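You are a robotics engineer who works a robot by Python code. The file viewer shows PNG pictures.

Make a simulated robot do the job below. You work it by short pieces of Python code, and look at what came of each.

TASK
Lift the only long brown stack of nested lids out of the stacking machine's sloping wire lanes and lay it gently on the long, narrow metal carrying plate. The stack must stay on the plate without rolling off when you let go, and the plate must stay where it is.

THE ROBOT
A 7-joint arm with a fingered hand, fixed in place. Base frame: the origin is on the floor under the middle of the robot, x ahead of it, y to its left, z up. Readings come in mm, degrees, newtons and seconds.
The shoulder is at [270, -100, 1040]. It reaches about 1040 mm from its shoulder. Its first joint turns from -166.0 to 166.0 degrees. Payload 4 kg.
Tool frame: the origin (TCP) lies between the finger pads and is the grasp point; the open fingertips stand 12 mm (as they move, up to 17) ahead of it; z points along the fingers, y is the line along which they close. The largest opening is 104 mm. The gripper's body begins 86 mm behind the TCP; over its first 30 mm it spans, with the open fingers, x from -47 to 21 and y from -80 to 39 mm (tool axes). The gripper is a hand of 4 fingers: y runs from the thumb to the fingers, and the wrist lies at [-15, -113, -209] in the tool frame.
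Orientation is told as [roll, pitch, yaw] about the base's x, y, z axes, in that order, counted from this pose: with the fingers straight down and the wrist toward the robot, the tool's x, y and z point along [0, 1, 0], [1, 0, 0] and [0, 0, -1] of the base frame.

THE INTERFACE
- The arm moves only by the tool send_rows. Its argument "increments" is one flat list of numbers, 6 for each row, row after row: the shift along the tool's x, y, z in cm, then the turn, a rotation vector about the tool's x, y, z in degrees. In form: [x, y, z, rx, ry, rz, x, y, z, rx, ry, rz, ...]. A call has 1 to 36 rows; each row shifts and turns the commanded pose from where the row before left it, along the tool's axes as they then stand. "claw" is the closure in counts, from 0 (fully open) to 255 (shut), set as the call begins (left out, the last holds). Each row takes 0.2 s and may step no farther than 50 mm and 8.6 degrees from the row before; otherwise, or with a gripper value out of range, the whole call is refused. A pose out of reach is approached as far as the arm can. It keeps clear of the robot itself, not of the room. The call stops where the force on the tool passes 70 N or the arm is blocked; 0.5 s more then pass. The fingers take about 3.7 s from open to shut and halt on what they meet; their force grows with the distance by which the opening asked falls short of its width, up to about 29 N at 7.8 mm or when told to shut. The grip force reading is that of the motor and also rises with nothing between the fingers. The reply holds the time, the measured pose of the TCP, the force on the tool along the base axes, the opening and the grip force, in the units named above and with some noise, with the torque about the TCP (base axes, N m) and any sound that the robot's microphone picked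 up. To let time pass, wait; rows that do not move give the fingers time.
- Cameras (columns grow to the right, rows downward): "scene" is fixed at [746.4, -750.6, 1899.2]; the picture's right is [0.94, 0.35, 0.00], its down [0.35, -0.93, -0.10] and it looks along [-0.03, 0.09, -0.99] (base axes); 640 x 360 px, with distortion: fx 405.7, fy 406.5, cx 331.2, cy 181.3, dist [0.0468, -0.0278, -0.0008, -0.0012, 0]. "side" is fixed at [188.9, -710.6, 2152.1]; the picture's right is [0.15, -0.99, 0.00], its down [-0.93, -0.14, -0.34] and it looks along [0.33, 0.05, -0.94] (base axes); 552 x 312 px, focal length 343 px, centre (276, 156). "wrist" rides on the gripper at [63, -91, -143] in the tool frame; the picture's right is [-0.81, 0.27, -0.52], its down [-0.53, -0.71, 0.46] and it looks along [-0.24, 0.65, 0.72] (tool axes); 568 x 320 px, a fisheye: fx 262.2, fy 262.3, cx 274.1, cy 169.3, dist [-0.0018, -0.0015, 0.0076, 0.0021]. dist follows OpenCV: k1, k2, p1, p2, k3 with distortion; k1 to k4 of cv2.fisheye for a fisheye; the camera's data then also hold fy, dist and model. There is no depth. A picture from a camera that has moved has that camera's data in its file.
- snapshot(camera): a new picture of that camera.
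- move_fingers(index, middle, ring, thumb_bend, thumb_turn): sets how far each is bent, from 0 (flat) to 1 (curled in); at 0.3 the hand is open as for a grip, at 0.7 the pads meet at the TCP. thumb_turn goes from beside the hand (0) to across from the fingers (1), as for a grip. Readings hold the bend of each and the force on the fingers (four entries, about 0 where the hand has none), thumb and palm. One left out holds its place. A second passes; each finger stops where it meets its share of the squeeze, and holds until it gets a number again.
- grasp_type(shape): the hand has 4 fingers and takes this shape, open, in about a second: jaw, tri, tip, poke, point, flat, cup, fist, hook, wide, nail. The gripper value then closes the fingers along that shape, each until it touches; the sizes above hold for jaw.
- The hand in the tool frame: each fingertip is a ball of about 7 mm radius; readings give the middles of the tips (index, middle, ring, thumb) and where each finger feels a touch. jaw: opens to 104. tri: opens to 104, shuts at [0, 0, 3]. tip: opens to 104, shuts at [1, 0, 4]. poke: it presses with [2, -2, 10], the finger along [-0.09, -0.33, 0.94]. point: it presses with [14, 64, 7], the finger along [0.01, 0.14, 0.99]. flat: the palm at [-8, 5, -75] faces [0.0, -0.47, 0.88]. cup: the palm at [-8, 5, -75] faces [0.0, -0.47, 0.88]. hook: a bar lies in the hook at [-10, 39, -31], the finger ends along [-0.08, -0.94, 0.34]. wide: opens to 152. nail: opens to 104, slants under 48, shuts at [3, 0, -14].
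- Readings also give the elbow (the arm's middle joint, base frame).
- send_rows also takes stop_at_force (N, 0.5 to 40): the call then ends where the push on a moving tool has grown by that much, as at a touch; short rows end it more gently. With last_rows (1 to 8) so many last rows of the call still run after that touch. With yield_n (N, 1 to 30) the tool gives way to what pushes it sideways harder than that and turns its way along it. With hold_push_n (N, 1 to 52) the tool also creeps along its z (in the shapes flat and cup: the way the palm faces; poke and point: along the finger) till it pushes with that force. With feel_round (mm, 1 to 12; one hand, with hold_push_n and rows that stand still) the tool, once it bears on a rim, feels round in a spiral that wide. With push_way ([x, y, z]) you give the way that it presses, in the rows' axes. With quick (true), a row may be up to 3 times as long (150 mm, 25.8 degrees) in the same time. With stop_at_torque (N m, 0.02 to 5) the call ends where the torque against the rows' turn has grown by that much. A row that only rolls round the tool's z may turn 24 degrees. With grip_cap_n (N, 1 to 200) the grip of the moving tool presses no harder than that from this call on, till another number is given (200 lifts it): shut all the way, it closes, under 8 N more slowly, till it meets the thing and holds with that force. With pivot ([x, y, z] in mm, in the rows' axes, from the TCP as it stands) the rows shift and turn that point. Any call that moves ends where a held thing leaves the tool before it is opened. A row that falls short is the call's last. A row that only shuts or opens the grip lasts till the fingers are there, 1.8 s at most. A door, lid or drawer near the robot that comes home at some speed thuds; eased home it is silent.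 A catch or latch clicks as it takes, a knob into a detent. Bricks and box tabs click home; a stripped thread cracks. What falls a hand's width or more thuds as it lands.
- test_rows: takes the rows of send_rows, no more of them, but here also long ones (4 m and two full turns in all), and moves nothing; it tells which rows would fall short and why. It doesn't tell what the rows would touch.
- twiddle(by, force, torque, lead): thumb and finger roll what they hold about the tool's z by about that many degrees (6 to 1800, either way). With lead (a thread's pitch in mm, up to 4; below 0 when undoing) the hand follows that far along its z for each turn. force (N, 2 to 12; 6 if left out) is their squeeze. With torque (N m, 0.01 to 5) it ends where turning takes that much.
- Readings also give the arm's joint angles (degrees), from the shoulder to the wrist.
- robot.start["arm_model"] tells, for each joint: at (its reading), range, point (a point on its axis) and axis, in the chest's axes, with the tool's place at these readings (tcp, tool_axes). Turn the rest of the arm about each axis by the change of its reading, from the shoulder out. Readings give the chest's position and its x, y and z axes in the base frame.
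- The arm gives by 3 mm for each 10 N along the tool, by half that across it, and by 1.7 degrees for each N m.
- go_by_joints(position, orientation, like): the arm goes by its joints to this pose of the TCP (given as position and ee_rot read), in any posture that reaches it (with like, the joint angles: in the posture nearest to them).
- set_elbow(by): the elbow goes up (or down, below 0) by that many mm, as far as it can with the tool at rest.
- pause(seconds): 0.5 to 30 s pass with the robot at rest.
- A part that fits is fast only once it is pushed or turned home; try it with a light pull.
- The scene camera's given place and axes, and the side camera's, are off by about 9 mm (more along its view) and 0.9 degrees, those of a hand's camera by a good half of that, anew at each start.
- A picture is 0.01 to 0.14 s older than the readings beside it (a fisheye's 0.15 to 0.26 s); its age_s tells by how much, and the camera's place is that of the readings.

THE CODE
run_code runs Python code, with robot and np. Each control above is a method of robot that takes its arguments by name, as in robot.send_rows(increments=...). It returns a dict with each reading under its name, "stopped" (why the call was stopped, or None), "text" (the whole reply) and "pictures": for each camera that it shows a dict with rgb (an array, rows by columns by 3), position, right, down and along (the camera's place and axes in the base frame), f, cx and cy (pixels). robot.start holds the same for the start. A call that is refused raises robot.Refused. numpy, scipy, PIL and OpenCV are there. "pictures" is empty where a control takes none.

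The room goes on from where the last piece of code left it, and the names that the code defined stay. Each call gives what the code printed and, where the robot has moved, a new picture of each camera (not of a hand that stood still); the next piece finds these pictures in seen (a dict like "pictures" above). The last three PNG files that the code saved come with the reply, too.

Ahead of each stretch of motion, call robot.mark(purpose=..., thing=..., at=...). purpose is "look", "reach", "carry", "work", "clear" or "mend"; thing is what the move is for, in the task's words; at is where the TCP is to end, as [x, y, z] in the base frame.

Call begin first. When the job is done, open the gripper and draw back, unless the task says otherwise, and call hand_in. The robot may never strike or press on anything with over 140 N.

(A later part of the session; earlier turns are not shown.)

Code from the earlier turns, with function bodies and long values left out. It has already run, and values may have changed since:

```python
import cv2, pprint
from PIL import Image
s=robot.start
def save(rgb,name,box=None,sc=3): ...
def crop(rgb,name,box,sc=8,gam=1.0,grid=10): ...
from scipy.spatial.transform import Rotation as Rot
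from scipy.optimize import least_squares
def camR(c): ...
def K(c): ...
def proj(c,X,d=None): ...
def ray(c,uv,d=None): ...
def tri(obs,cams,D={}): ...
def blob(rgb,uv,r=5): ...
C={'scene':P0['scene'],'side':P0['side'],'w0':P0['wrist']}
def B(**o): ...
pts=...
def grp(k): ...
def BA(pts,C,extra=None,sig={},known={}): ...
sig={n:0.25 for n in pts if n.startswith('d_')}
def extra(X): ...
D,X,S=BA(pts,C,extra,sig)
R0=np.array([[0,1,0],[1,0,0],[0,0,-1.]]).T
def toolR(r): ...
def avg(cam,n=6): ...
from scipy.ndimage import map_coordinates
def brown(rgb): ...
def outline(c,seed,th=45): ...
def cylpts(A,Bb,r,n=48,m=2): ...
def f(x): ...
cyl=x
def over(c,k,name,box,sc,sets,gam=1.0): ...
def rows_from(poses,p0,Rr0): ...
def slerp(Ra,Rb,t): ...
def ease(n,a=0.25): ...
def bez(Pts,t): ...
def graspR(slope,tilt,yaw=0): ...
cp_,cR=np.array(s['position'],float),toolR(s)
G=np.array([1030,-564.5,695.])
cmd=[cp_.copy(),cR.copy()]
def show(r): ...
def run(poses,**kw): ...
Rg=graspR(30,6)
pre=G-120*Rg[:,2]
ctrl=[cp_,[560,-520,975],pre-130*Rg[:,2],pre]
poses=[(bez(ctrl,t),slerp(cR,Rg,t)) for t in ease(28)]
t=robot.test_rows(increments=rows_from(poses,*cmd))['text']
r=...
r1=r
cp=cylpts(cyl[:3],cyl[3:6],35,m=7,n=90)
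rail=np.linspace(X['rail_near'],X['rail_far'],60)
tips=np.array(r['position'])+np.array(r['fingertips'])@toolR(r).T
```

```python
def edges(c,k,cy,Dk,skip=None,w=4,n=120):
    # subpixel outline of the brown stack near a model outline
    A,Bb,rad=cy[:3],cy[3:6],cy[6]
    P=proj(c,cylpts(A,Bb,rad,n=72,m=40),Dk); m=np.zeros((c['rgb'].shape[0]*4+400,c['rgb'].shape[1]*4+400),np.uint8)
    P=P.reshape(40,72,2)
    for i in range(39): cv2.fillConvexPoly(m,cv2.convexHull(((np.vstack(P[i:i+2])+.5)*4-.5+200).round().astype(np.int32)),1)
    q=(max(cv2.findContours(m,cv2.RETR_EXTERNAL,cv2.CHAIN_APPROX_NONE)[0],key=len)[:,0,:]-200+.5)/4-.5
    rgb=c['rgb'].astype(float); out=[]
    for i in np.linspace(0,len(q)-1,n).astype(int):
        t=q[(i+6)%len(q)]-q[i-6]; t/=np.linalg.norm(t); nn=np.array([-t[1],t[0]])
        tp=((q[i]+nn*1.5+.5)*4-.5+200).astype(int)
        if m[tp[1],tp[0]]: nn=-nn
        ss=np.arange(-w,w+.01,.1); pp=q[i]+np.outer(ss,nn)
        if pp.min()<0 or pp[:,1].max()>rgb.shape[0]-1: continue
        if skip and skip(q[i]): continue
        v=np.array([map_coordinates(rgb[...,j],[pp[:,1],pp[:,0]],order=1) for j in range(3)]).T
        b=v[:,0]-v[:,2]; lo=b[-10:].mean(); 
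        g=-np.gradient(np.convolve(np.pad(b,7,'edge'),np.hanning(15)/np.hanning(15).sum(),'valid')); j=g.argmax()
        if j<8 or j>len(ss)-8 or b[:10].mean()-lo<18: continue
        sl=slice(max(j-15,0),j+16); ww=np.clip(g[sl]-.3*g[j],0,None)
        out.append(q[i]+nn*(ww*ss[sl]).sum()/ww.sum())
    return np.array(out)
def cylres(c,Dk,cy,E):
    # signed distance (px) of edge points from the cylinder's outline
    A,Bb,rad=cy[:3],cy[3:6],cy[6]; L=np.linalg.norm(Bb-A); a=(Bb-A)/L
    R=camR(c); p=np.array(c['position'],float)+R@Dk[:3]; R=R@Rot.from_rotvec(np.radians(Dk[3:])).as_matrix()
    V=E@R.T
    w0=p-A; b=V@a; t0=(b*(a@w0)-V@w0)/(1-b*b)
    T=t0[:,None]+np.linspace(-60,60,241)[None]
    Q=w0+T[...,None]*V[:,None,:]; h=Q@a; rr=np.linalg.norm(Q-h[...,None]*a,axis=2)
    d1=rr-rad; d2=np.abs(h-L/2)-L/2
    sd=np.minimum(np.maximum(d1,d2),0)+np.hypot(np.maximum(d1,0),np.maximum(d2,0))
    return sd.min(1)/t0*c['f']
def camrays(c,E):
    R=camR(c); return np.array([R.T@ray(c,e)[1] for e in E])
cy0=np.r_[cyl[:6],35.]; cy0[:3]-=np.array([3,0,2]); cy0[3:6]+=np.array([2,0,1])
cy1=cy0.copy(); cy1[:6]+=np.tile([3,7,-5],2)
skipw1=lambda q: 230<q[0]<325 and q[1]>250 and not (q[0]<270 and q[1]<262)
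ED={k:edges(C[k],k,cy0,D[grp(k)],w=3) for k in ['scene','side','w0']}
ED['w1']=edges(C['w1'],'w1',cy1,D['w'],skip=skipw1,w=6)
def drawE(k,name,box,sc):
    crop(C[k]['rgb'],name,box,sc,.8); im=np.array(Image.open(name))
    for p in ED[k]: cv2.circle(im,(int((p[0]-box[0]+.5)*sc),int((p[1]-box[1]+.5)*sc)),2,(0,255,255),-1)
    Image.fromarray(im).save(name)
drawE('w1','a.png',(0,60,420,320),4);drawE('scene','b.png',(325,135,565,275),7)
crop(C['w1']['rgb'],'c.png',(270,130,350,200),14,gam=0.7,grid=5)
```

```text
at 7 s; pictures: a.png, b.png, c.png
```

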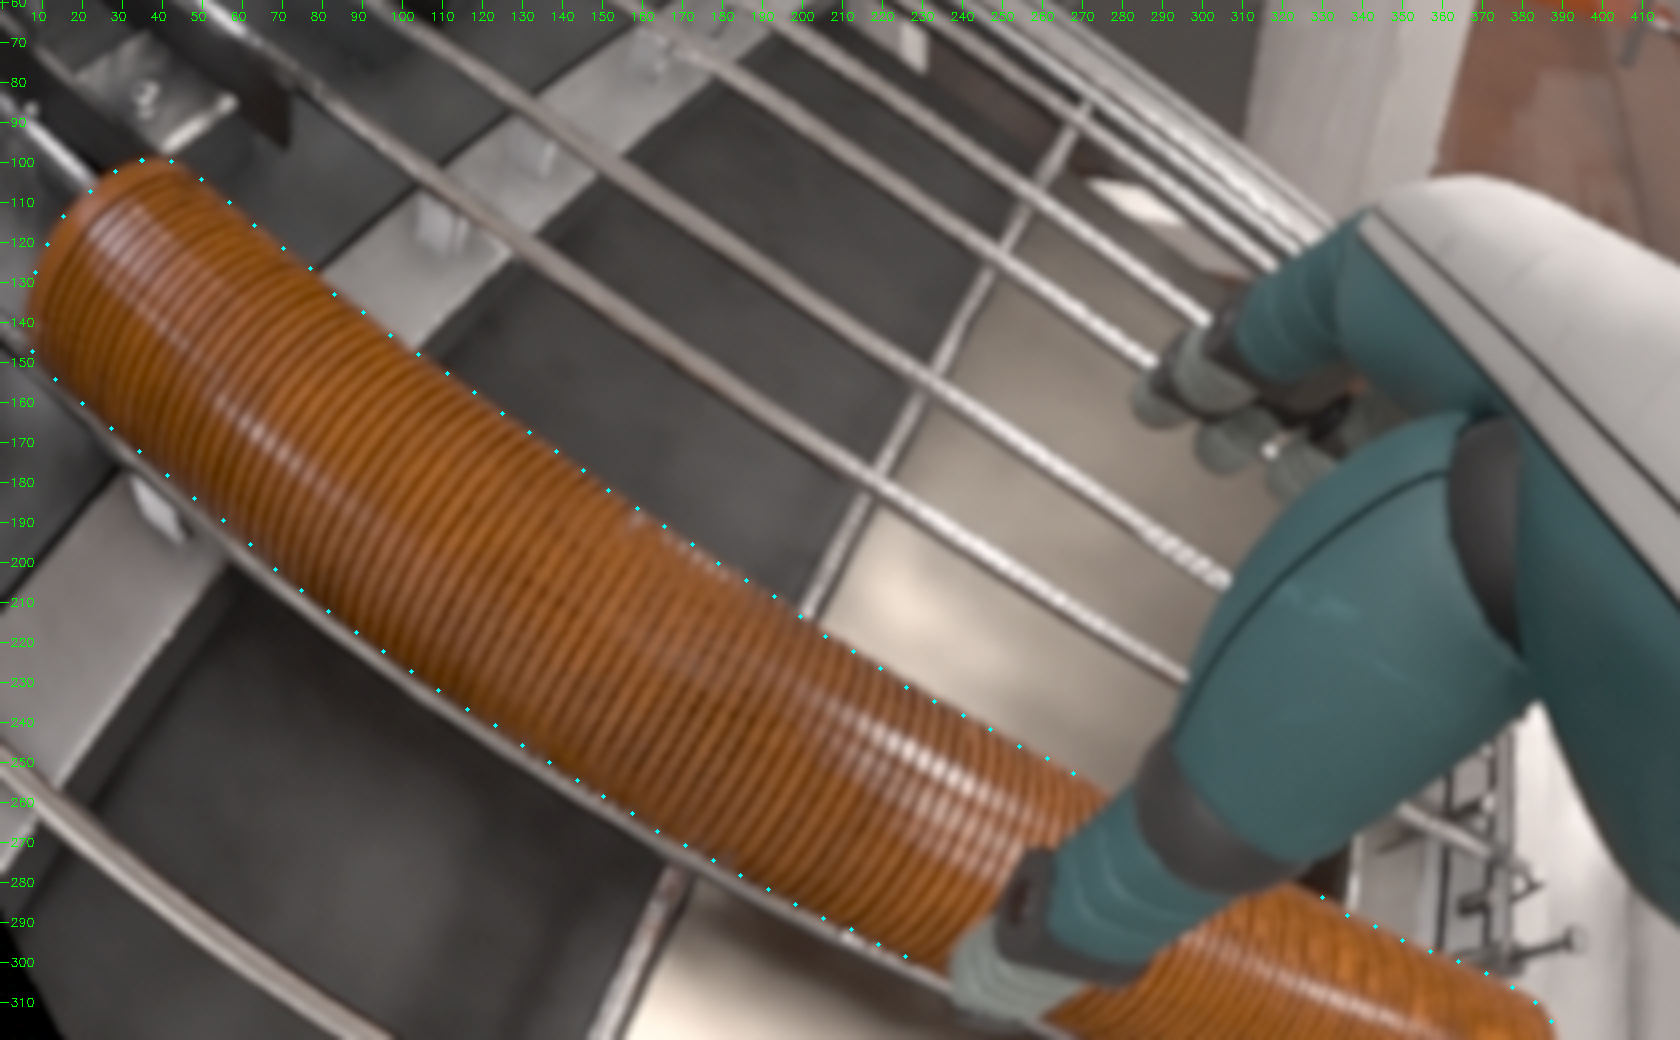

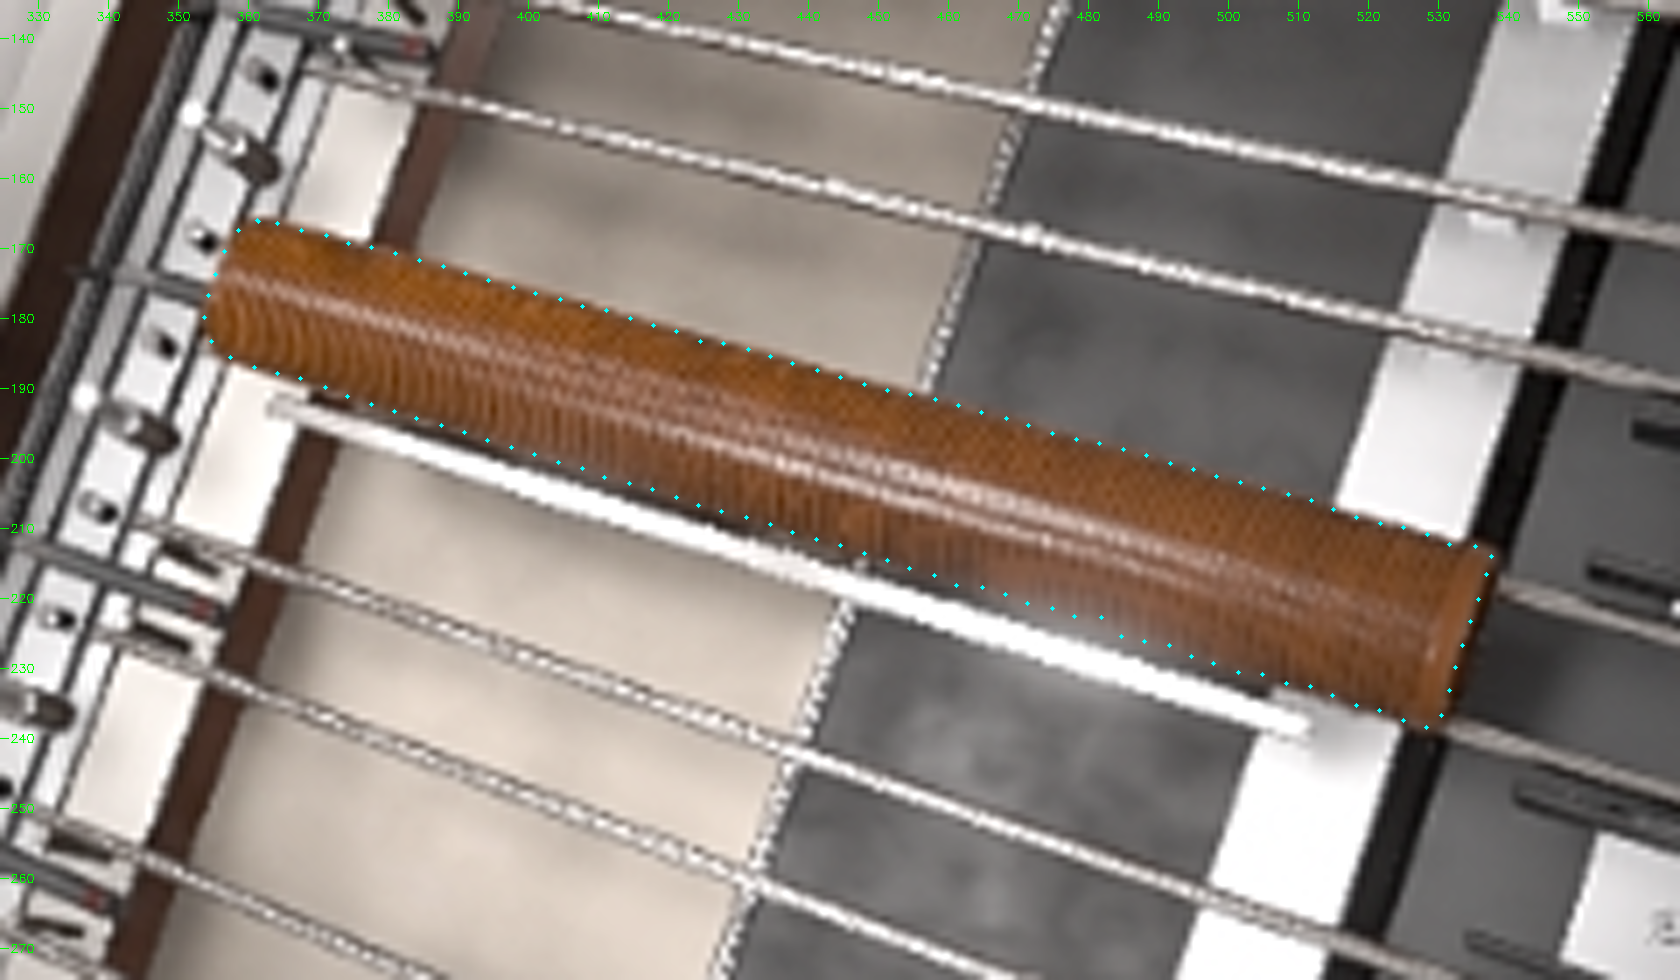

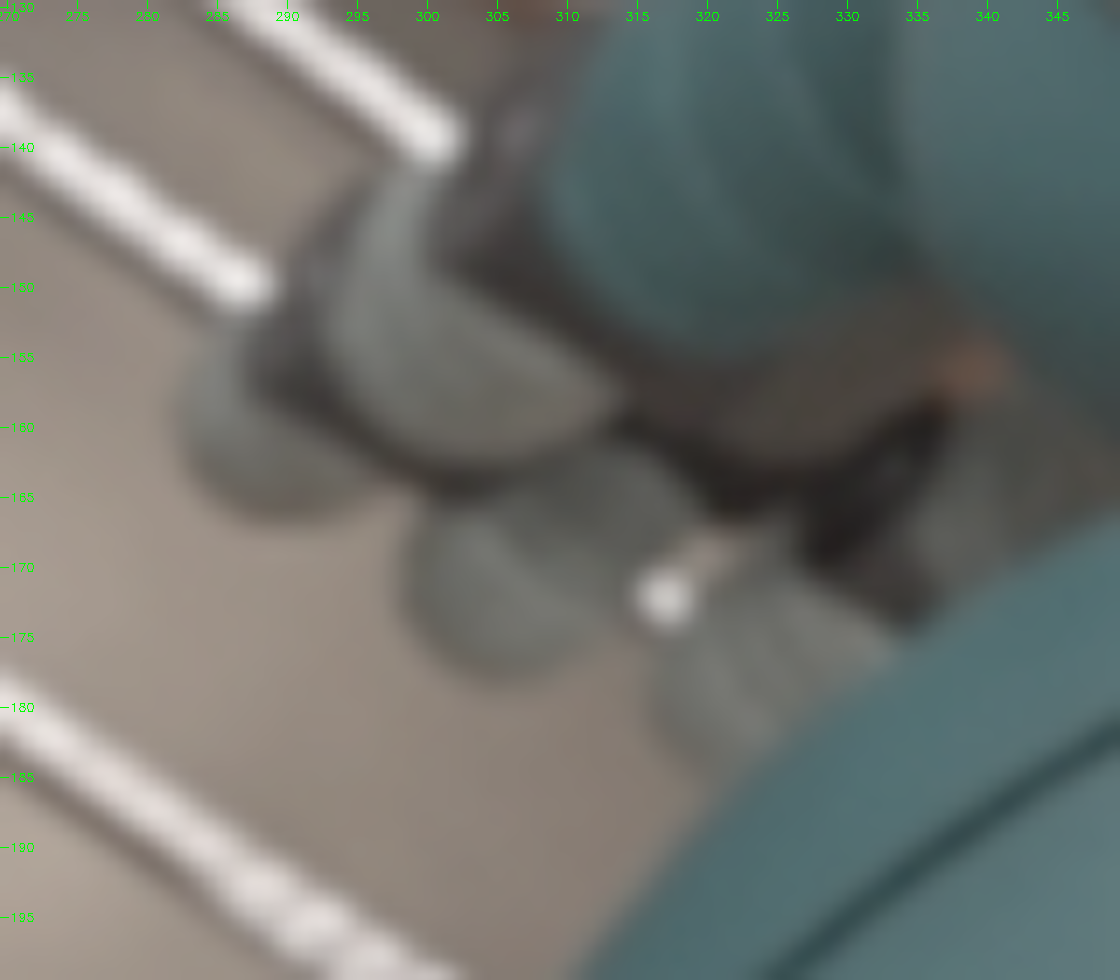

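```python
tips0=np.array(s['position'])+np.array(s['fingertips'])@toolR(s).T
tips1=np.array(r1['position'])+np.array(r1['fingertips'])@toolR(r1).T
fixed=[('w1',tips1[i],uv,sg) for i,(uv,sg) in enumerate([((290,159),.8),((305.7,170.5),.8),((323.3,178.5),1),((249.7,301),1.5)])]
fixed+=[('scene',tips0[i],uv,1.2) for i,uv in enumerate([(180.3,41.5),(177.3,47.7),(174.8,54)])]
fixed+=[('scene1',tips1[i],uv,1.) for i,uv in enumerate([(421,203),(413,201.3),(407,197.7)])]
fixed+=[('side1',tips1[i],uv,1.5) for i,uv in enumerate([(281.5,87.5),(281.5,91.3),(280,95.5)])]
pts2={k:dict(v) for k,v in pts.items() if not k.startswith('st_')}
pts2['sq3']['w1']=(36,84); sig['sq3']=1
ER={k:camrays(C[k],ED[k]) for k in ED}
def BA2(pts,fixed,ER,cy,X,D):
    names=list(pts); Gs=['scene','side','w']; W=[k for k in C if k.startswith('w')]
    pri={'scene':np.array([5,5,9,.52,.52,.52]),'side':np.array([5,5,9,.52,.52,.52]),'w':np.array([3,3,5,.3,.3,.3])}
    n0=18+6*len(W)
    def un(x):
        D={g:x[6*i:6*i+6] for i,g in enumerate(Gs)}
        E={k:x[18+6*i:24+6*i] for i,k in enumerate(W)}
        DD={k:D[grp(k)]+E.get(k,0) for k in C}
        return D,E,DD,x[n0:n0+7],dict(zip(names,x[n0+7:].reshape(-1,3)))
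    def f(x):
        D,E,DD,cy,X=un(x); r=[D[g]/pri[g] for g in Gs]+[E[k]/np.array([.7,.7,.7,.12,.12,.12]) for k in W]
        for n in names:
            for k,uv in pts[n].items(): r.append((proj(C[k],X[n],DD[k])[0]-uv)/sig.get(n,0.6))
        for k,P,uv,sg in fixed: r.append((proj(C[k],P,D['w'] if k in W else DD[k])[0]-uv)/sg)
        for k in ER: r.append(cylres(C[k],DD[k],cy,ER[k])/(3 if k=='w0' else 1.5))
        r.append(np.array(extra(X))); return np.concatenate(r)
    x0=np.r_[np.concatenate([D[g] for g in Gs]),np.zeros(6*len(W)),cy,np.concatenate([X[n] if n in X else tri(pts[n],C)[0] for n in names])]
    o=least_squares(f,x0,loss='soft_l1',f_scale=1.5,x_scale='jac',max_nfev=40)
    sd=np.sqrt(np.diag(np.linalg.inv(o.jac.T@o.jac)))
    return un(o.x),un(sd)
(D,E_,DD,cy,X),SD=BA2(pts2,fixed,ER,cy1,X,D)
def report():
    print(D,E_); print(cy,SD[3]); print('L',np.linalg.norm(cy[3:6]-cy[:3]),'c',(cy[:3]+cy[3:6])/2,'slope',np.degrees(np.arctan2(cy[5]-cy[2],cy[3]-cy[0])),'yaw',np.degrees(np.arctan2(cy[4]-cy[1],cy[3]-cy[0])))
    for k in ER: e=cylres(C[k],DD[k],cy,ER[k]); print(k,e.mean().round(2),e.std().round(2))
    for n in X: print(n,X[n],SD[4][n],{k:np.round(proj(C[k],X[n],DD[k])[0]-uv,1).tolist() for k,uv in pts2[n].items()})
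    for k,P,uv,sg in fixed: print(k,proj(C[k],P,D[grp(k)])[0]-uv)
report()
ax=(cy[3:6]-cy[:3]);ax/=np.linalg.norm(ax); lat=np.cross([0,0,1.],ax);lat/=np.linalg.norm(lat);up=np.cross(ax,lat); cen=(cy[:3]+cy[3:6])/2
for n in ['rail_far','rail_near','red2']: print(n,np.array([ax,lat,up])@(X[n]-cen))
```

```text
{'scene': array([ 3.38,  3.48, -4.85,  0.23,  0.74, -0.28]), 'side': array([ 0.37,  2.46,  9.43, -0.37, -0.21,  0.09]), 'w': array([-1.12, -2.78,  2.57, -0.2 , -0.16, -0.15])} {'w0': array([ 0.12,  0.32, -0.12, -0.13,  0.02, -0.03]), 'w1': array([-0.23, -0.18,  0.13,  0.05, -0.05,  0.01])}
[ 802.11 -562.72  542.68 1264.87 -563.08  822.79   35.03] [1.99 1.38 3.18 2.81 1.59 2.04 0.29]
L 540.9286085749394 c [1033.49 -562.9   682.74] slope 31.187093813149808 yaw -0.0445797507087817
scene -0.02 0.27
side -0.35 0.34
w0 -0.33 0.46
w1 0.16 0.47
d_far_l [ 461.06 -554.17  600.7 ] [1.23 1.38 2.25] {'scene': [0.0, 0.1], 'side': [0.0, 0.0], 'w0': [-0.1, 0.0]}
d_near_l [ 206.96 -553.32  600.46] [1.26 1.66 2.33] {'scene': [0.0, -0.2], 'side': [0.0, -0.1], 'w0': [0.1, 0.1]}
d_far_r [ 460.53 -810.12  600.57] [1.27 1.66 2.33] {'scene': [0.0, -0.1], 'side': [0.1, 0.0]}
d_near_r [ 205.96 -810.    600.55] [1.48 1.91 2.33] {'scene': [-0.0, 0.0], 'side': [-0.0, -0.0]}
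pl_near_l [ 298.72 -329.71  602.42] [1.71 2.04 3.92] {'scene': [-0.1, 0.1], 'side': [0.2, 0.0], 'w0': [-0.1, -0.1]}
pl_near_r [  297.02 -1028.22   602.43] [2.15 2.71 3.99] {'scene': [-0.0, 0.2], 'side': [-0.2, 0.0]}
b1a [ 410.18 -353.7   624.39] [1.78 1.81 3.32] {'scene': [-0.1, 0.2], 'side': [0.1, 0.1], 'w0': [-0.1, -0.1]}
b1b [ 385.14 -352.72  622.82] [1.77 1.82 3.57] {'scene': [0.1, 0.0], 'side': [-0.2, 0.2], 'w0': [0.1, 0.0]}
b2a [ 409.76 -678.43  622.37] [2.12 2.1  8.22] {'scene': [0.0, -0.0], 'side': [0.1, 0.0]}
b3a [  409.14 -1004.18   624.37] [2.03 2.5  3.43] {'scene': [-0.0, -0.0], 'side': [-0.0, -0.0]}
b3b [  384.38 -1003.84   624.87] [2.28 2.8  8.09] {'scene': [0.0, -0.1], 'side': [0.1, 0.0]}
rail_far [1238.46 -609.55  783.59] [4.55 2.66 5.87] {'scene': [0.0, -0.3], 'side': [0.3, -0.2], 'w0': [0.1, 0.3]}
rail_near [ 831.74 -609.59  534.63] [3.78 2.85 5.99] {'scene': [0.1, -0.1], 'w0': [0.1, 0.1]}
red2 [ 840.06 -412.22  499.67] [2.76 2.03 4.45] {'scene': [0.1, 0.2], 'w0': [-0.0, -0.2], 'side': [-0.1, 0.6]}
sq2 [1364.81 -488.73  833.29] [3.57 2.32 2.9 ] {'scene': [-0.3, 0.5], 'w0': [-0.4, -0.2], 'side': [-0.5, -0.4]}
sq3 [1363.47 -640.31  833.21] [3.97 2.46 2.78] {'scene': [-0.9, 0.4], 'w0': [-0.2, 0.1], 'side': [0.8, 0.1], 'w1': [-1.0, -0.2]}
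w1 [-0.01  0.45]
w1 [ 0.2  -0.84]
w1 [-0.1  0.1]
w1 [-0.12 -0.26]
scene [-1.08  0.12]
scene [-0.17  0.87]
scene [-1.1   0.42]
scene1 [-0.44 -0.19]
scene1 [1.59 0.36]
scene1 [1.66 1.78]
side1 [-0.09  1.16]
side1 [-0.23  1.29]
side1 [0.6  0.87]
rail_far [227.6  -46.49 -19.88]
rail_near [-249.26  -46.85  -22.25]
red2 [-260.37  150.53  -56.39]
at 7 s; pictures: none, as the robot has not moved
```

```python
slope=31.2
Rg=graspR(slope,9); G=cen+4*ax
off=cmd[0]-np.array(r1['position']); print(off)
Gc=G+off*0.8
a0,Ra=cmd[0].copy(),cmd[1].copy(); mid=Gc-18*Rg[:,2]
poses=[(bez([a0,mid-55*Rg[:,2],mid],t),slerp(Ra,Rg,min(1,t*1.5))) for t in ease(8,.35)]
p2=[(mid+(Gc-mid)*t,Rg) for t in np.linspace(0,1,5)[1:]]
t=robot.test_rows(increments=rows_from(poses+p2,*cmd))['text']; print(t)
if t.startswith('every row'):
    robot.mark(purpose='reach',thing='long brown stack of nested lids',at=G.tolist())
    r=run(poses); print(r['position'],r['ft_force'],r['joint angles'])
    if not r['stopped']:
        r=run(p2,stop_at_force=4); show(r); print(G,Rot.from_matrix(Rg@R0.T).as_euler('xyz',degrees=True))
```

```text
[ 2.43 -0.06 -0.75]
every row is in reach
fingertips at the last pose, as now bent (base frame): [[1039.0, -621.0, 694.0], [1025.0, -622.0, 685.0], [1009.0, -621.0, 679.0], [1043.0, -505.0, 676.0]]
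[1028.3, -560.2, 700.1] [1.2, -0.4, 0.0] [10.0, 82.6, -36.1, 57.0, 138.9, -12.3, -42.8]
time_s: 9.8
position: [1038.7, -563.6, 685.9]
ee_rot: [31.2, -7.7, -94.6]
ft_force: [0.7, -0.1, 0.3]
moment: [0.02, 0.02, 0.03]
finger_gap: 103.7
finger_force: 0.1
shape: jaw
bend: [0.3, 0.3, 0.3, 0.3, 0.97]
finger forces: [0.0, 0.1, 0.1, 0.1, 0.1, 0.1]
fingertips: [[5.8, 57.7, 2.9], [-11.3, 59.2, 3.7], [-28.1, 58.9, 0.4], [0.4, -58.7, 2.1]]
joint angles: [11.9, 84.9, -34.0, 52.1, 138.7, -14.7, -43.9]
elbow: [679.8, -210.0, 1041.2]
joints allow a turn about the tool's z of: [30.0, -40.0]
chest position: [272.6, -1.8, 1038.6]
chest axes: [[1.0, 0.0001, -0.0021], [-0.0001, 1.0, 0.0015], [0.0021, -0.0015, 1.0]]
[1036.91 -562.9   684.81] [ 31.52  -7.69 -94.69]
at 10 s; pictures: scene, wrist, side
```

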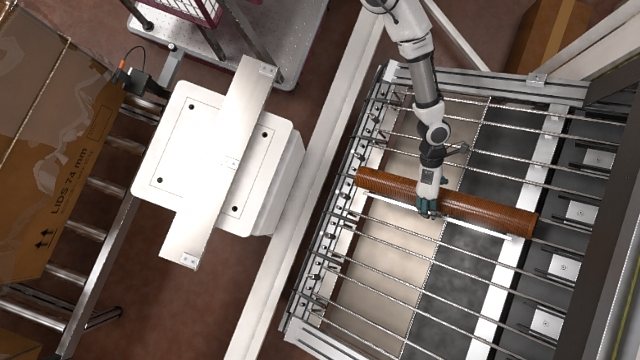

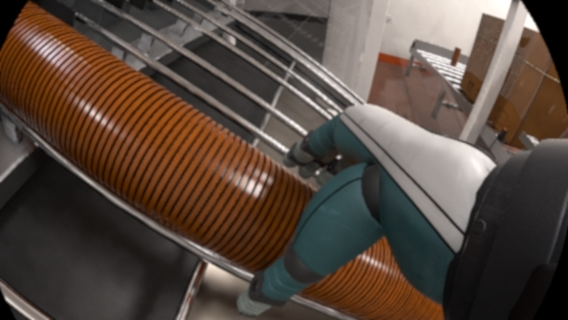

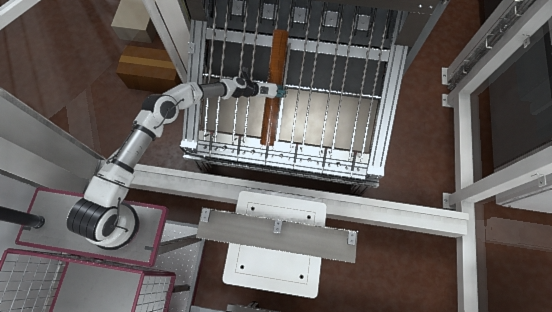

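```python
r2=r
C['w2']=avg('wrist');C['scene2']=avg('scene');C['side2']=avg('side')
skipw2=lambda q: (q[0]>305 and q[1]<290) or (235<q[0]<310 and q[1]>255) or q[0]>420 or q[0]<12
ED['w2']=edges(C['w2'],'w2',cy,D['w'],skip=skipw2,w=6); ER['w2']=camrays(C['w2'],ED['w2'])
over(C['w2'],'w2','a.png',(0,0,480,320),3,[(cylpts(cy[:3],cy[3:6],cy[6],m=13,n=90),(0,255,255))],gam=0.8)
drawE('w2','b.png',(0,0,480,320),3)
(D,E_,DD,cy,X),SD=BA2(pts2,fixed,ER,cy,X,D); report()
cen=(cy[:3]+cy[3:6])/2; ax=(cy[3:6]-cy[:3]);ax/=np.linalg.norm(ax)
print('in tool',toolR(r2).T@(cen-np.array(r2['position'])),toolR(r2).T@ax*100)
tips2=np.array(r2['position'])+np.array(r2['fingertips'])@toolR(r2).T
over(C['scene2'],'scene2','c.png',(340,130,550,260),7,[(tips2,(255,0,0))],gam=0.8)
```

```text
{'scene': array([ 2.29,  4.79, -6.24,  0.28,  0.81, -0.22]), 'side': array([ 0.86,  2.64,  8.16, -0.35, -0.22,  0.15]), 'w': array([-0.73, -2.51,  2.46, -0.14, -0.26, -0.11])} {'w0': array([ 0.15,  0.29, -0.12, -0.17,  0.05,  0.01]), 'w1': array([-0.34,  0.08,  0.34, -0.01, -0.03,  0.04]), 'w2': array([ 0.17, -0.15, -0.24,  0.08, -0.05, -0.07])}
[ 802.7  -562.16  541.78 1267.27 -563.98  821.78   35.12] [1.73 1.27 2.42 2.09 1.49 1.78 0.24]
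L 542.4309306415234 c [1034.98 -563.07  681.78] slope 31.077720811553906 yaw -0.22451212252081623
scene -0.03 0.26
side -0.36 0.36
w0 -0.33 0.47
w1 0.27 0.47
w2 -0.13 1.45
d_far_l [ 461.27 -553.76  600.35] [1.24 1.34 2.17] {'scene': [0.0, 0.1], 'side': [0.0, 0.0], 'w0': [-0.1, 0.0]}
d_near_l [ 206.95 -552.76  600.14] [1.26 1.62 2.25] {'scene': [0.0, -0.2], 'side': [0.0, -0.1], 'w0': [0.1, 0.1]}
d_far_r [ 460.51 -810.04  600.23] [1.29 1.54 2.25] {'scene': [0.0, -0.1], 'side': [0.1, 0.0]}
d_near_r [ 205.74 -809.63  600.21] [1.47 1.82 2.26] {'scene': [-0.0, 0.0], 'side': [-0.0, -0.1]}
pl_near_l [ 298.96 -328.98  602.13] [1.71 2.04 3.86] {'scene': [-0.1, 0.1], 'side': [0.2, 0.0], 'w0': [-0.1, -0.1]}
pl_near_r [  296.68 -1028.1    602.14] [2.15 2.56 3.94] {'scene': [-0.0, 0.2], 'side': [-0.2, 0.0]}
b1a [ 410.53 -353.1   624.16] [1.78 1.8  3.26] {'scene': [-0.1, 0.2], 'side': [0.1, 0.1], 'w0': [-0.1, -0.1]}
b1b [ 385.45 -352.1   622.62] [1.77 1.82 3.51] {'scene': [0.1, 0.1], 'side': [-0.2, 0.2], 'w0': [0.1, -0.0]}
b2a [ 409.81 -678.17  622.11] [2.13 2.05 8.22] {'scene': [0.0, -0.0], 'side': [0.1, 0.0]}
b3a [  408.89 -1004.19   624.14] [2.03 2.35 3.37] {'scene': [-0.0, -0.0], 'side': [0.0, -0.1]}
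b3b [  384.09 -1003.87   624.41] [2.28 2.68 8.11] {'scene': [0.0, -0.1], 'side': [0.1, 0.0]}
rail_far [1239.87 -610.12  783.05] [4.35 2.6  5.82] {'scene': [0.1, -0.4], 'side': [0.3, -0.2], 'w0': [0.1, 0.4]}
rail_near [ 832.49 -609.42  533.84] [3.74 2.81 5.93] {'scene': [0.1, -0.1], 'w0': [0.1, 0.1]}
red2 [ 841.06 -411.75  499.06] [2.67 2.   4.28] {'scene': [0.1, 0.2], 'w0': [0.0, -0.2], 'side': [-0.1, 0.6]}
sq2 [1366.57 -489.26  833.04] [3.12 2.23 2.67] {'scene': [-0.3, 0.4], 'w0': [-0.4, -0.2], 'side': [-0.5, -0.5]}
sq3 [1365.09 -641.01  832.96] [3.51 2.35 2.55] {'scene': [-0.8, 0.3], 'w0': [-0.2, 0.1], 'side': [0.7, 0.1], 'w1': [-0.9, -0.2]}
w1 [-0.04  0.44]
w1 [ 0.19 -0.86]
w1 [-0.1   0.07]
w1 [-0.25 -0.41]
scene [-1.04  0.26]
scene [-0.12  1.  ]
scene [-1.04  0.54]
scene1 [-0.62 -0.45]
scene1 [1.41 0.11]
scene1 [1.5  1.54]
side1 [-0.19  1.28]
side1 [-0.32  1.41]
side1 [0.51 0.99]
in tool [-5.31 -0.78  1.53] [100.     0.44  -0.27]
at 10 s; pictures: a.png, b.png, c.png
```

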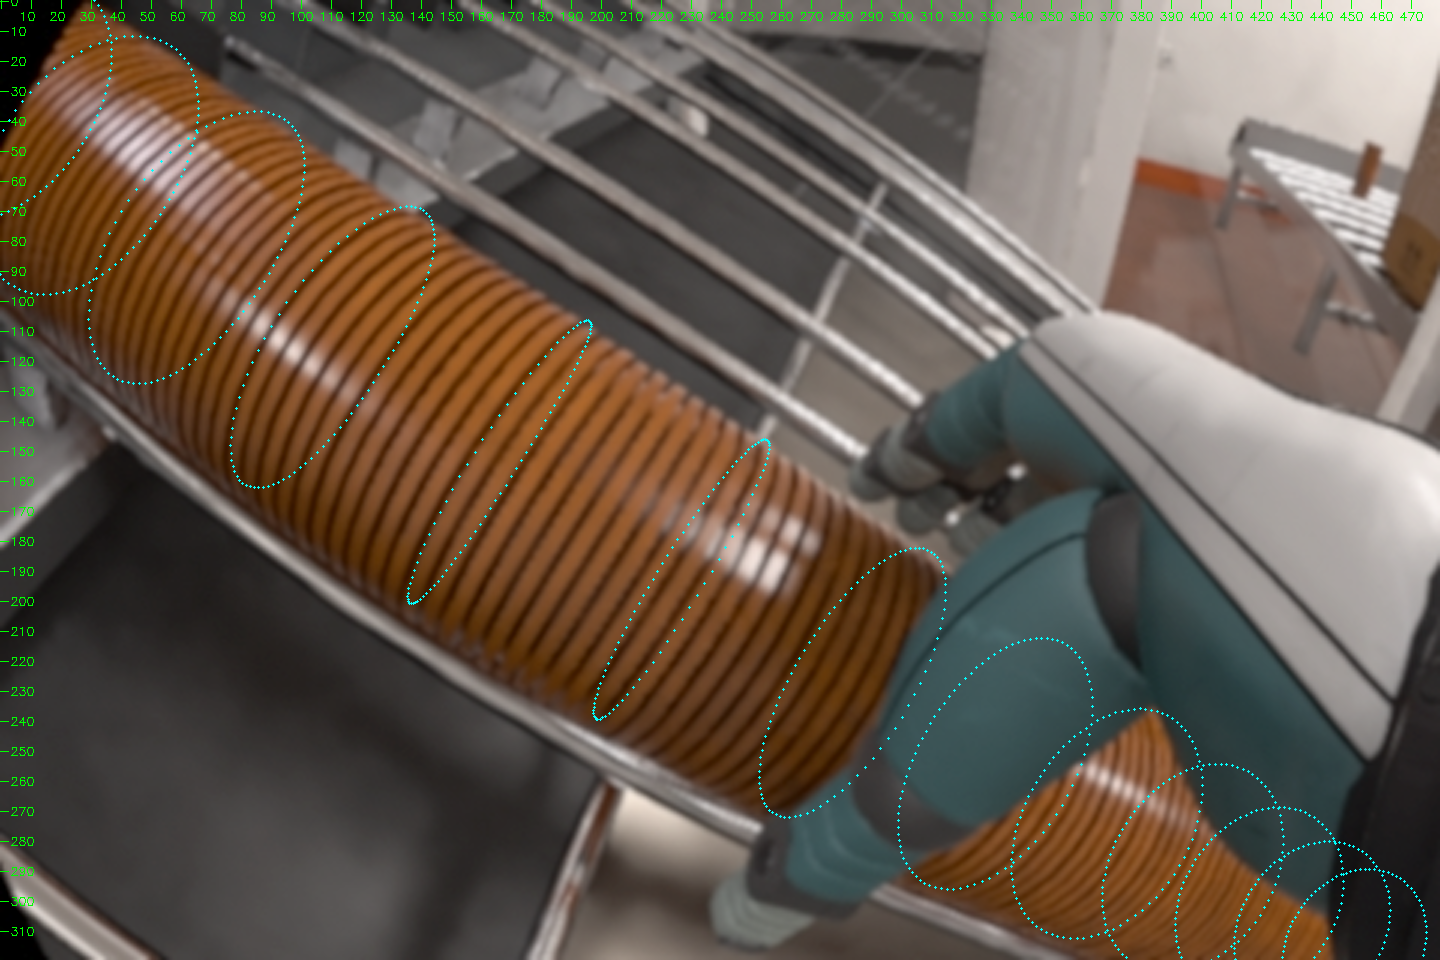

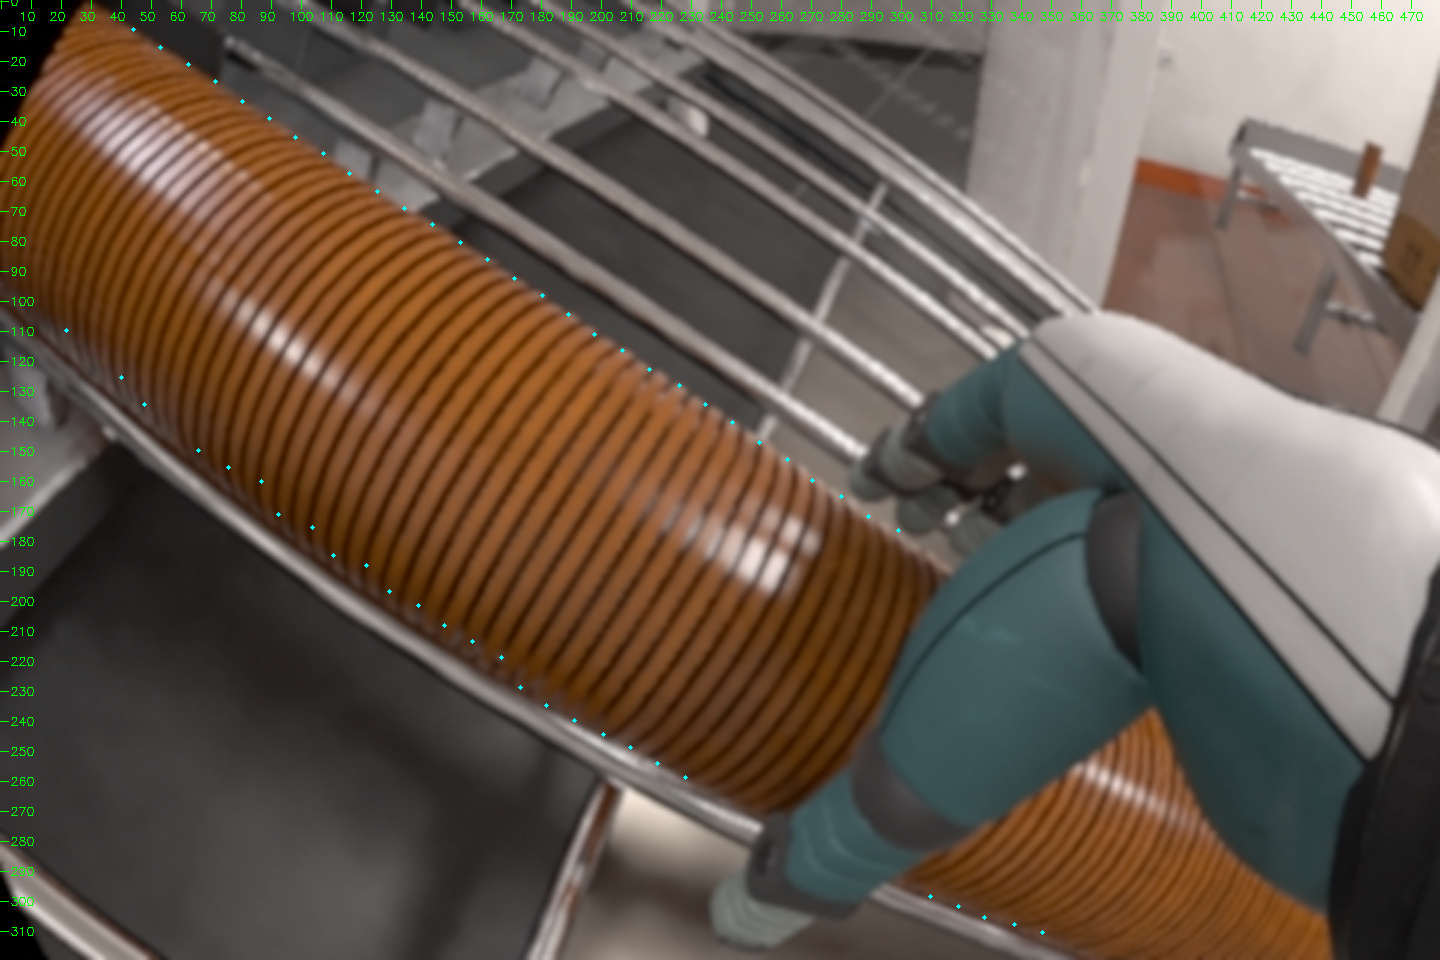

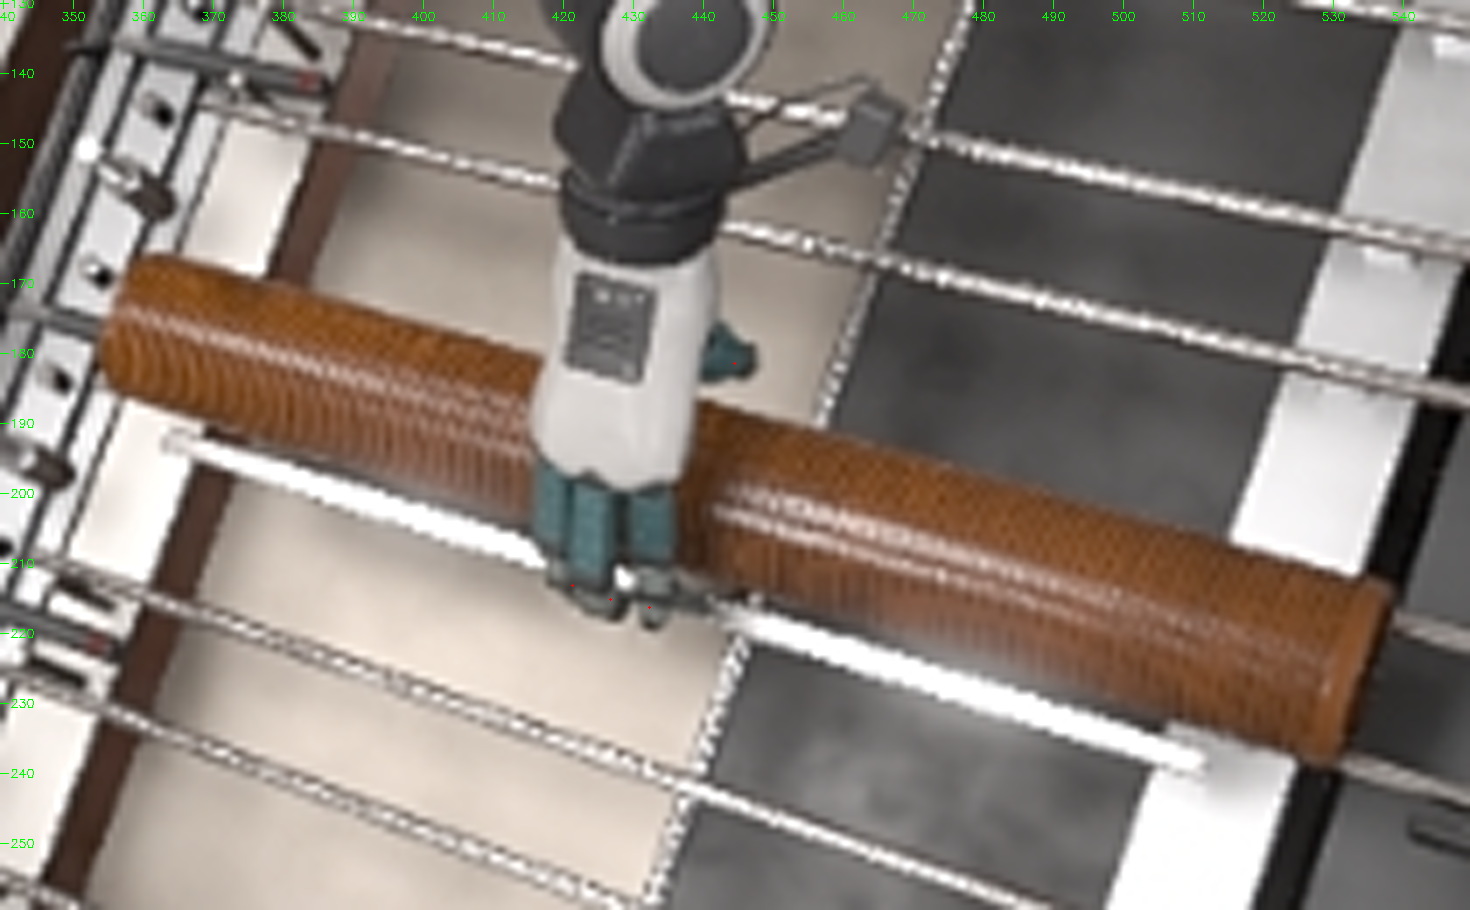

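```python
q=cmd[0]+2.5*Rg[:,2]
robot.mark(purpose='reach',thing='long brown stack of nested lids',at=q.tolist())
r=run([(q,Rg)]*7,claw=255,grip_cap_n=25); show(r); r3=r
```

```text
time_s: 11.7
position: [1039.3, -564.5, 683.6]
ee_rot: [31.3, -7.7, -94.6]
ft_force: [0.9, 1.0, 0.3]
mean force: [0.2, -0.06, -0.23]
moment: [0.03, -0.02, 0.13]
finger_gap: 68.1
finger_force: 25.6
shape: jaw
bend: [0.45, 0.44, 0.45, 0.43, 0.99]
finger forces: [9.2, 4.4, 2.3, 0.0, 16.5, 0.1]
fingertips: [[6.4, 40.4, 4.1], [-10.4, 40.2, 3.8], [-28.0, 40.1, 0.1], [0.1, -43.4, 3.4]]
touch: [[6.4, 34.9, 3.9], [-11.0, 35.1, 4.0], [-27.9, 35.8, 0.0], [0.5, -37.9, 2.8]]
joint angles: [12.3, 85.3, -33.6, 51.2, 138.6, -15.0, -44.1]
elbow: [683.4, -209.8, 1038.3]
joints allow a turn about the tool's z of: [30.0, -40.0]
chest position: [272.6, -1.8, 1038.6]
chest axes: [[1.0, 0.0, -0.0021], [0.0, 1.0, 0.0015], [0.0021, -0.0015, 1.0]]
at 12 s; pictures: scene, wrist, side
```

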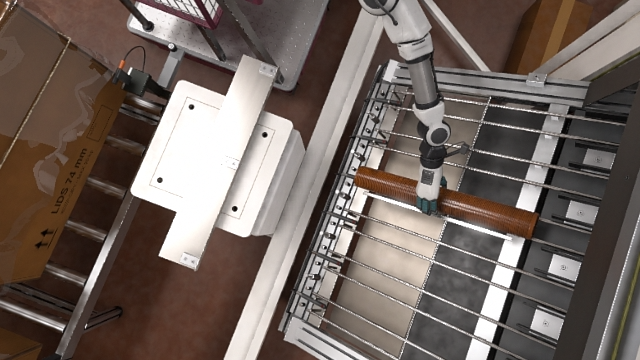

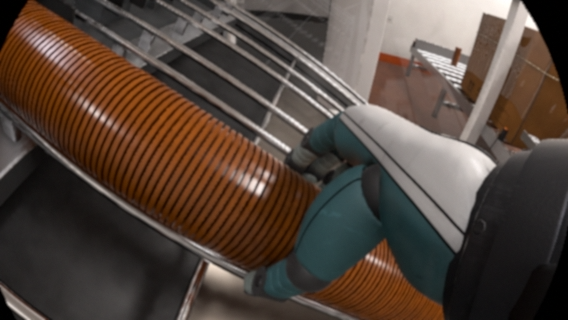

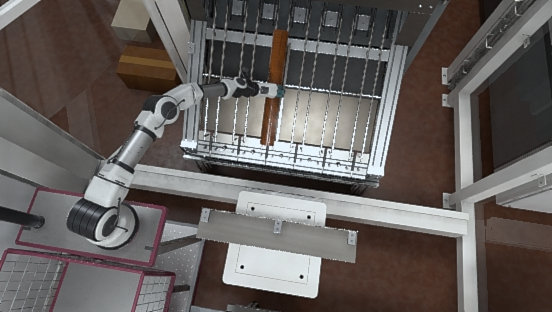

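```python
a0=cmd[0].copy(); q=a0+45*up+7*ax+np.array([0,3,0])
robot.mark(purpose='carry',thing='long brown stack of nested lids',at=[333,-679,638])
poses=[(a0+(q-a0)*t,Rg) for t in [.03,.09,.2,.36,.55,.74,.9,1]]+[(q,Rg)]*2
r=run(poses,grip_cap_n=200); show(r); r4=r
```

```text
time_s: 13.8
position: [1021.8, -561.1, 724.7]
ee_rot: [31.3, -7.7, -94.7]
ft_force: [-0.2, -0.1, -4.0]
mean force: [-0.02, 0.35, -3.58]
moment: [-0.01, -0.03, -0.01]
finger_gap: 64.2
finger_force: 28.9
shape: jaw
bend: [0.45, 0.45, 0.45, 0.47, 0.99]
finger forces: [15.7, 8.5, 4.1, 0.0, 28.7, 0.0]
fingertips: [[5.9, 39.2, 3.7], [-10.4, 40.2, 3.8], [-28.0, 40.1, 0.1], [0.1, -43.4, 3.4]]
touch: [[5.7, 35.3, 4.4], [-10.8, 34.9, 4.4], [-27.4, 35.4, 0.1], [0.4, -38.1, 3.1]]
joint angles: [9.2, 79.1, -36.3, 61.4, 136.6, -10.8, -41.6]
elbow: [684.7, -191.8, 1087.7]
joints allow a turn about the tool's z of: [50.0, -40.0]
chest position: [272.7, -1.9, 1038.5]
chest axes: [[1.0, 0.0, -0.0022], [0.0, 1.0, 0.0017], [0.0022, -0.0017, 1.0]]
at 14 s; pictures: scene, wrist, side
```

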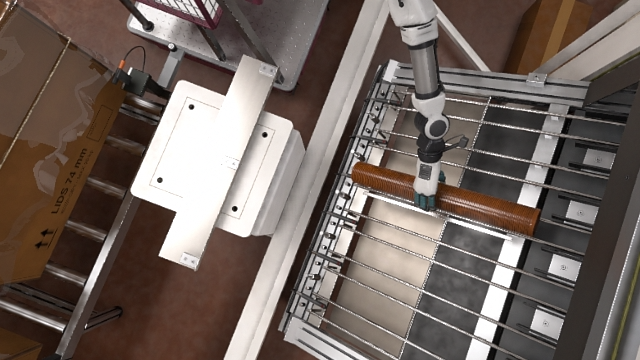

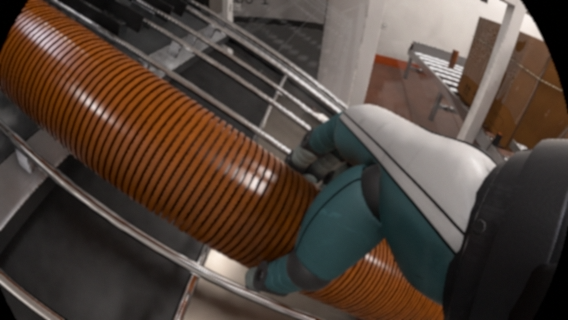

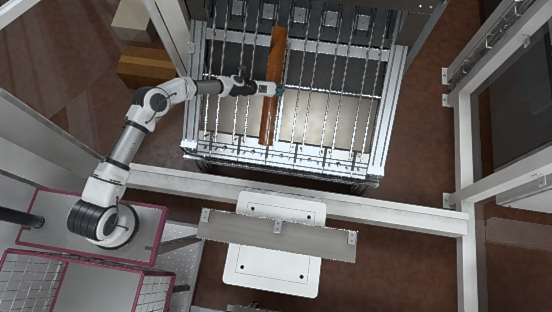

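```python
def inhand(r,cams,init,dbg=False):
    p,R=np.array(r['position']),toolR(r)
    c0=np.r_[p+R@init[:3],p+R@init[3:6],init[6]]
    er={}
    for k in cams:
        if k.startswith('w'): sk=skipw2; w=7
        else:
            hp=proj(C[k],p+np.array([[x,y,z] for x in(-55,35) for y,z in((60,10),(-60,10),(60,-90),(-160,-220),(-70,-260))])@R.T,D[grp(k)])
            h=cv2.convexHull(hp.astype(np.float32)); sk=lambda q,h=h: cv2.pointPolygonTest(h,(float(q[0]),float(q[1])),True)>-4; w=3
        ED[k]=edges(C[k],k,c0,D[grp(k)],skip=sk,w=w); er[k]=camrays(C[k],ED[k])
    f=lambda x: np.concatenate([cylres(C[k],D[grp(k)],x,er[k])/(1.2 if k[0]=='w' else .5) for k in cams]+[[(x[6]-35.1)/.1,(np.linalg.norm(x[3:6]-x[:3])-542)/1]])
    o=least_squares(f,c0,loss='soft_l1'); x=o.x
    t=np.r_[R.T@(x[:3]-p),R.T@(x[3:6]-p),x[6]]
    print('world',x,'tool',t,'rms',o.fun.std().round(2),{k:len(er[k]) for k in er}); return x,t
p3,R3=np.array(r3['position']),toolR(r3)
ih0=np.r_[R3.T@(cy[:3]-p3),R3.T@(cy[3:6]-p3),cy[6]]; print(ih0)
C['w4']=avg('wrist');C['scene4']=avg('scene');C['side4']=avg('side')
xw,ih=inhand(r4,['w4','scene4','side4'],ih0); xw,ih=inhand(r4,['w4','scene4','side4'],ih)
Dk={k:D[grp(k)] for k in C}; Dk.update(DD)
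def onz(k,uv,z):
    p,v=ray(C[k],uv,Dk[k]); return p+v*(z-p[2])/v[2]
print('cart',tri(dict(side=(166,208),w0=(127,69.5)),C,Dk))
print('lip l',tri(dict(side=(201.8,206.8),scene=(278.5,65.5),w0=(161,154.5)),C,Dk))
print('lip r',tri(dict(side=(357,231),scene=(195,270.5)),C,Dk))
print('blk1 corner',tri(dict(side=(207.6,221.2),scene=(258.2,70.5),w0=(161.7,182.3)),C,Dk))
for k,uv in [('side',(273.2,231.8)),('side',(279.6,232.6)),('w0',(277,250.5)),('scene',(221,164)),('side',(347.3,243.4)),('side',(354.2,244.5)),('scene',(183,251.3)),('scene',(179.3,260)),('w0',(150,174.3))]: print(k,uv,onz(k,uv,623))
for k,uv in [('w0',(190,242.5)),('w0',(250,274.5)),('w0',(333,309.5)),('scene',(225,96)),('scene',(176.5,211)),('side',(280,250.5))]: print('edge',k,uv,onz(k,uv,602.5))
crop(C['side4']['rgb'],'a.png',(185,180,375,305),8,gam=1.)
crop(C['scene4']['rgb'],'b.png',(90,10,330,290),4,gam=1.)
crop(C['w0']['rgb'],'c.png',(120,140,300,280),9,gam=3)
```

```text
[-275.85   -2.51   -0.63  266.57   -0.12   -1.12   35.12]
world [ 787.63 -557.37  578.72 1246.76 -561.67  866.42   35.14] tool [-275.91   -4.23    3.97  265.82    1.29   -5.54   35.14] rms 1.09 {'w4': 57, 'scene4': 88, 'side4': 94}
world [ 787.64 -557.32  577.79 1246.35 -561.66  866.38   35.17] tool [-276.38   -4.41    4.76  265.44    1.3    -5.72   35.17] rms 1.12 {'w4': 55, 'scene4': 88, 'side4': 94}
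cart (array([ 367.48, -256.72,  858.38]), {'side': array([-0.2,  0. ]), 'w0': array([0.5, 0.3])})
lip l (array([ 427.74, -331.09,  622.82]), {'side': array([-0.2,  0.4]), 'scene': array([0.1, 0.6]), 'w0': array([ 0. , -0.8])})
lip r (array([  427.23, -1026.06,   625.85]), {'side': array([0.2, 0. ]), 'scene': array([ 0.1, -0.3])})
blk1 corner (array([ 371.34, -369.04,  621.38]), {'side': array([-0.4, -0.1]), 'scene': array([-0. ,  0.2]), 'w0': array([0.4, 0.4])})
side (273.2, 231.8) [ 369.15 -664.6   623.  ]
side (279.6, 232.6) [ 369.96 -692.73  623.  ]
w0 (277, 250.5) [ 368.81 -660.71  623.  ]
scene (221, 164) [ 374.67 -694.6   623.  ]
side (347.3, 243.4) [ 368.67 -988.18  623.  ]
side (354.2, 244.5) [  368.54 -1017.93   623.  ]
scene (183, 251.3) [ 369.7  -986.92  623.  ]
scene (179.3, 260) [  369.54 -1015.04   623.  ]
w0 (150, 174.3) [ 371.52 -338.12  623.  ]
edge w0 (190, 242.5) [ 297.13 -480.21  602.5 ]
edge w0 (250, 274.5) [ 295.75 -626.53  602.5 ]
edge w0 (333, 309.5) [ 296.39 -876.23  602.5 ]
edge scene (225, 96) [ 296.57 -481.49  602.5 ]
edge scene (176.5, 211) [ 295.56 -881.98  602.5 ]
edge side (280, 250.5) [ 297.03 -705.49  602.5 ]
at 14 s; pictures: a.png, b.png, c.png
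```

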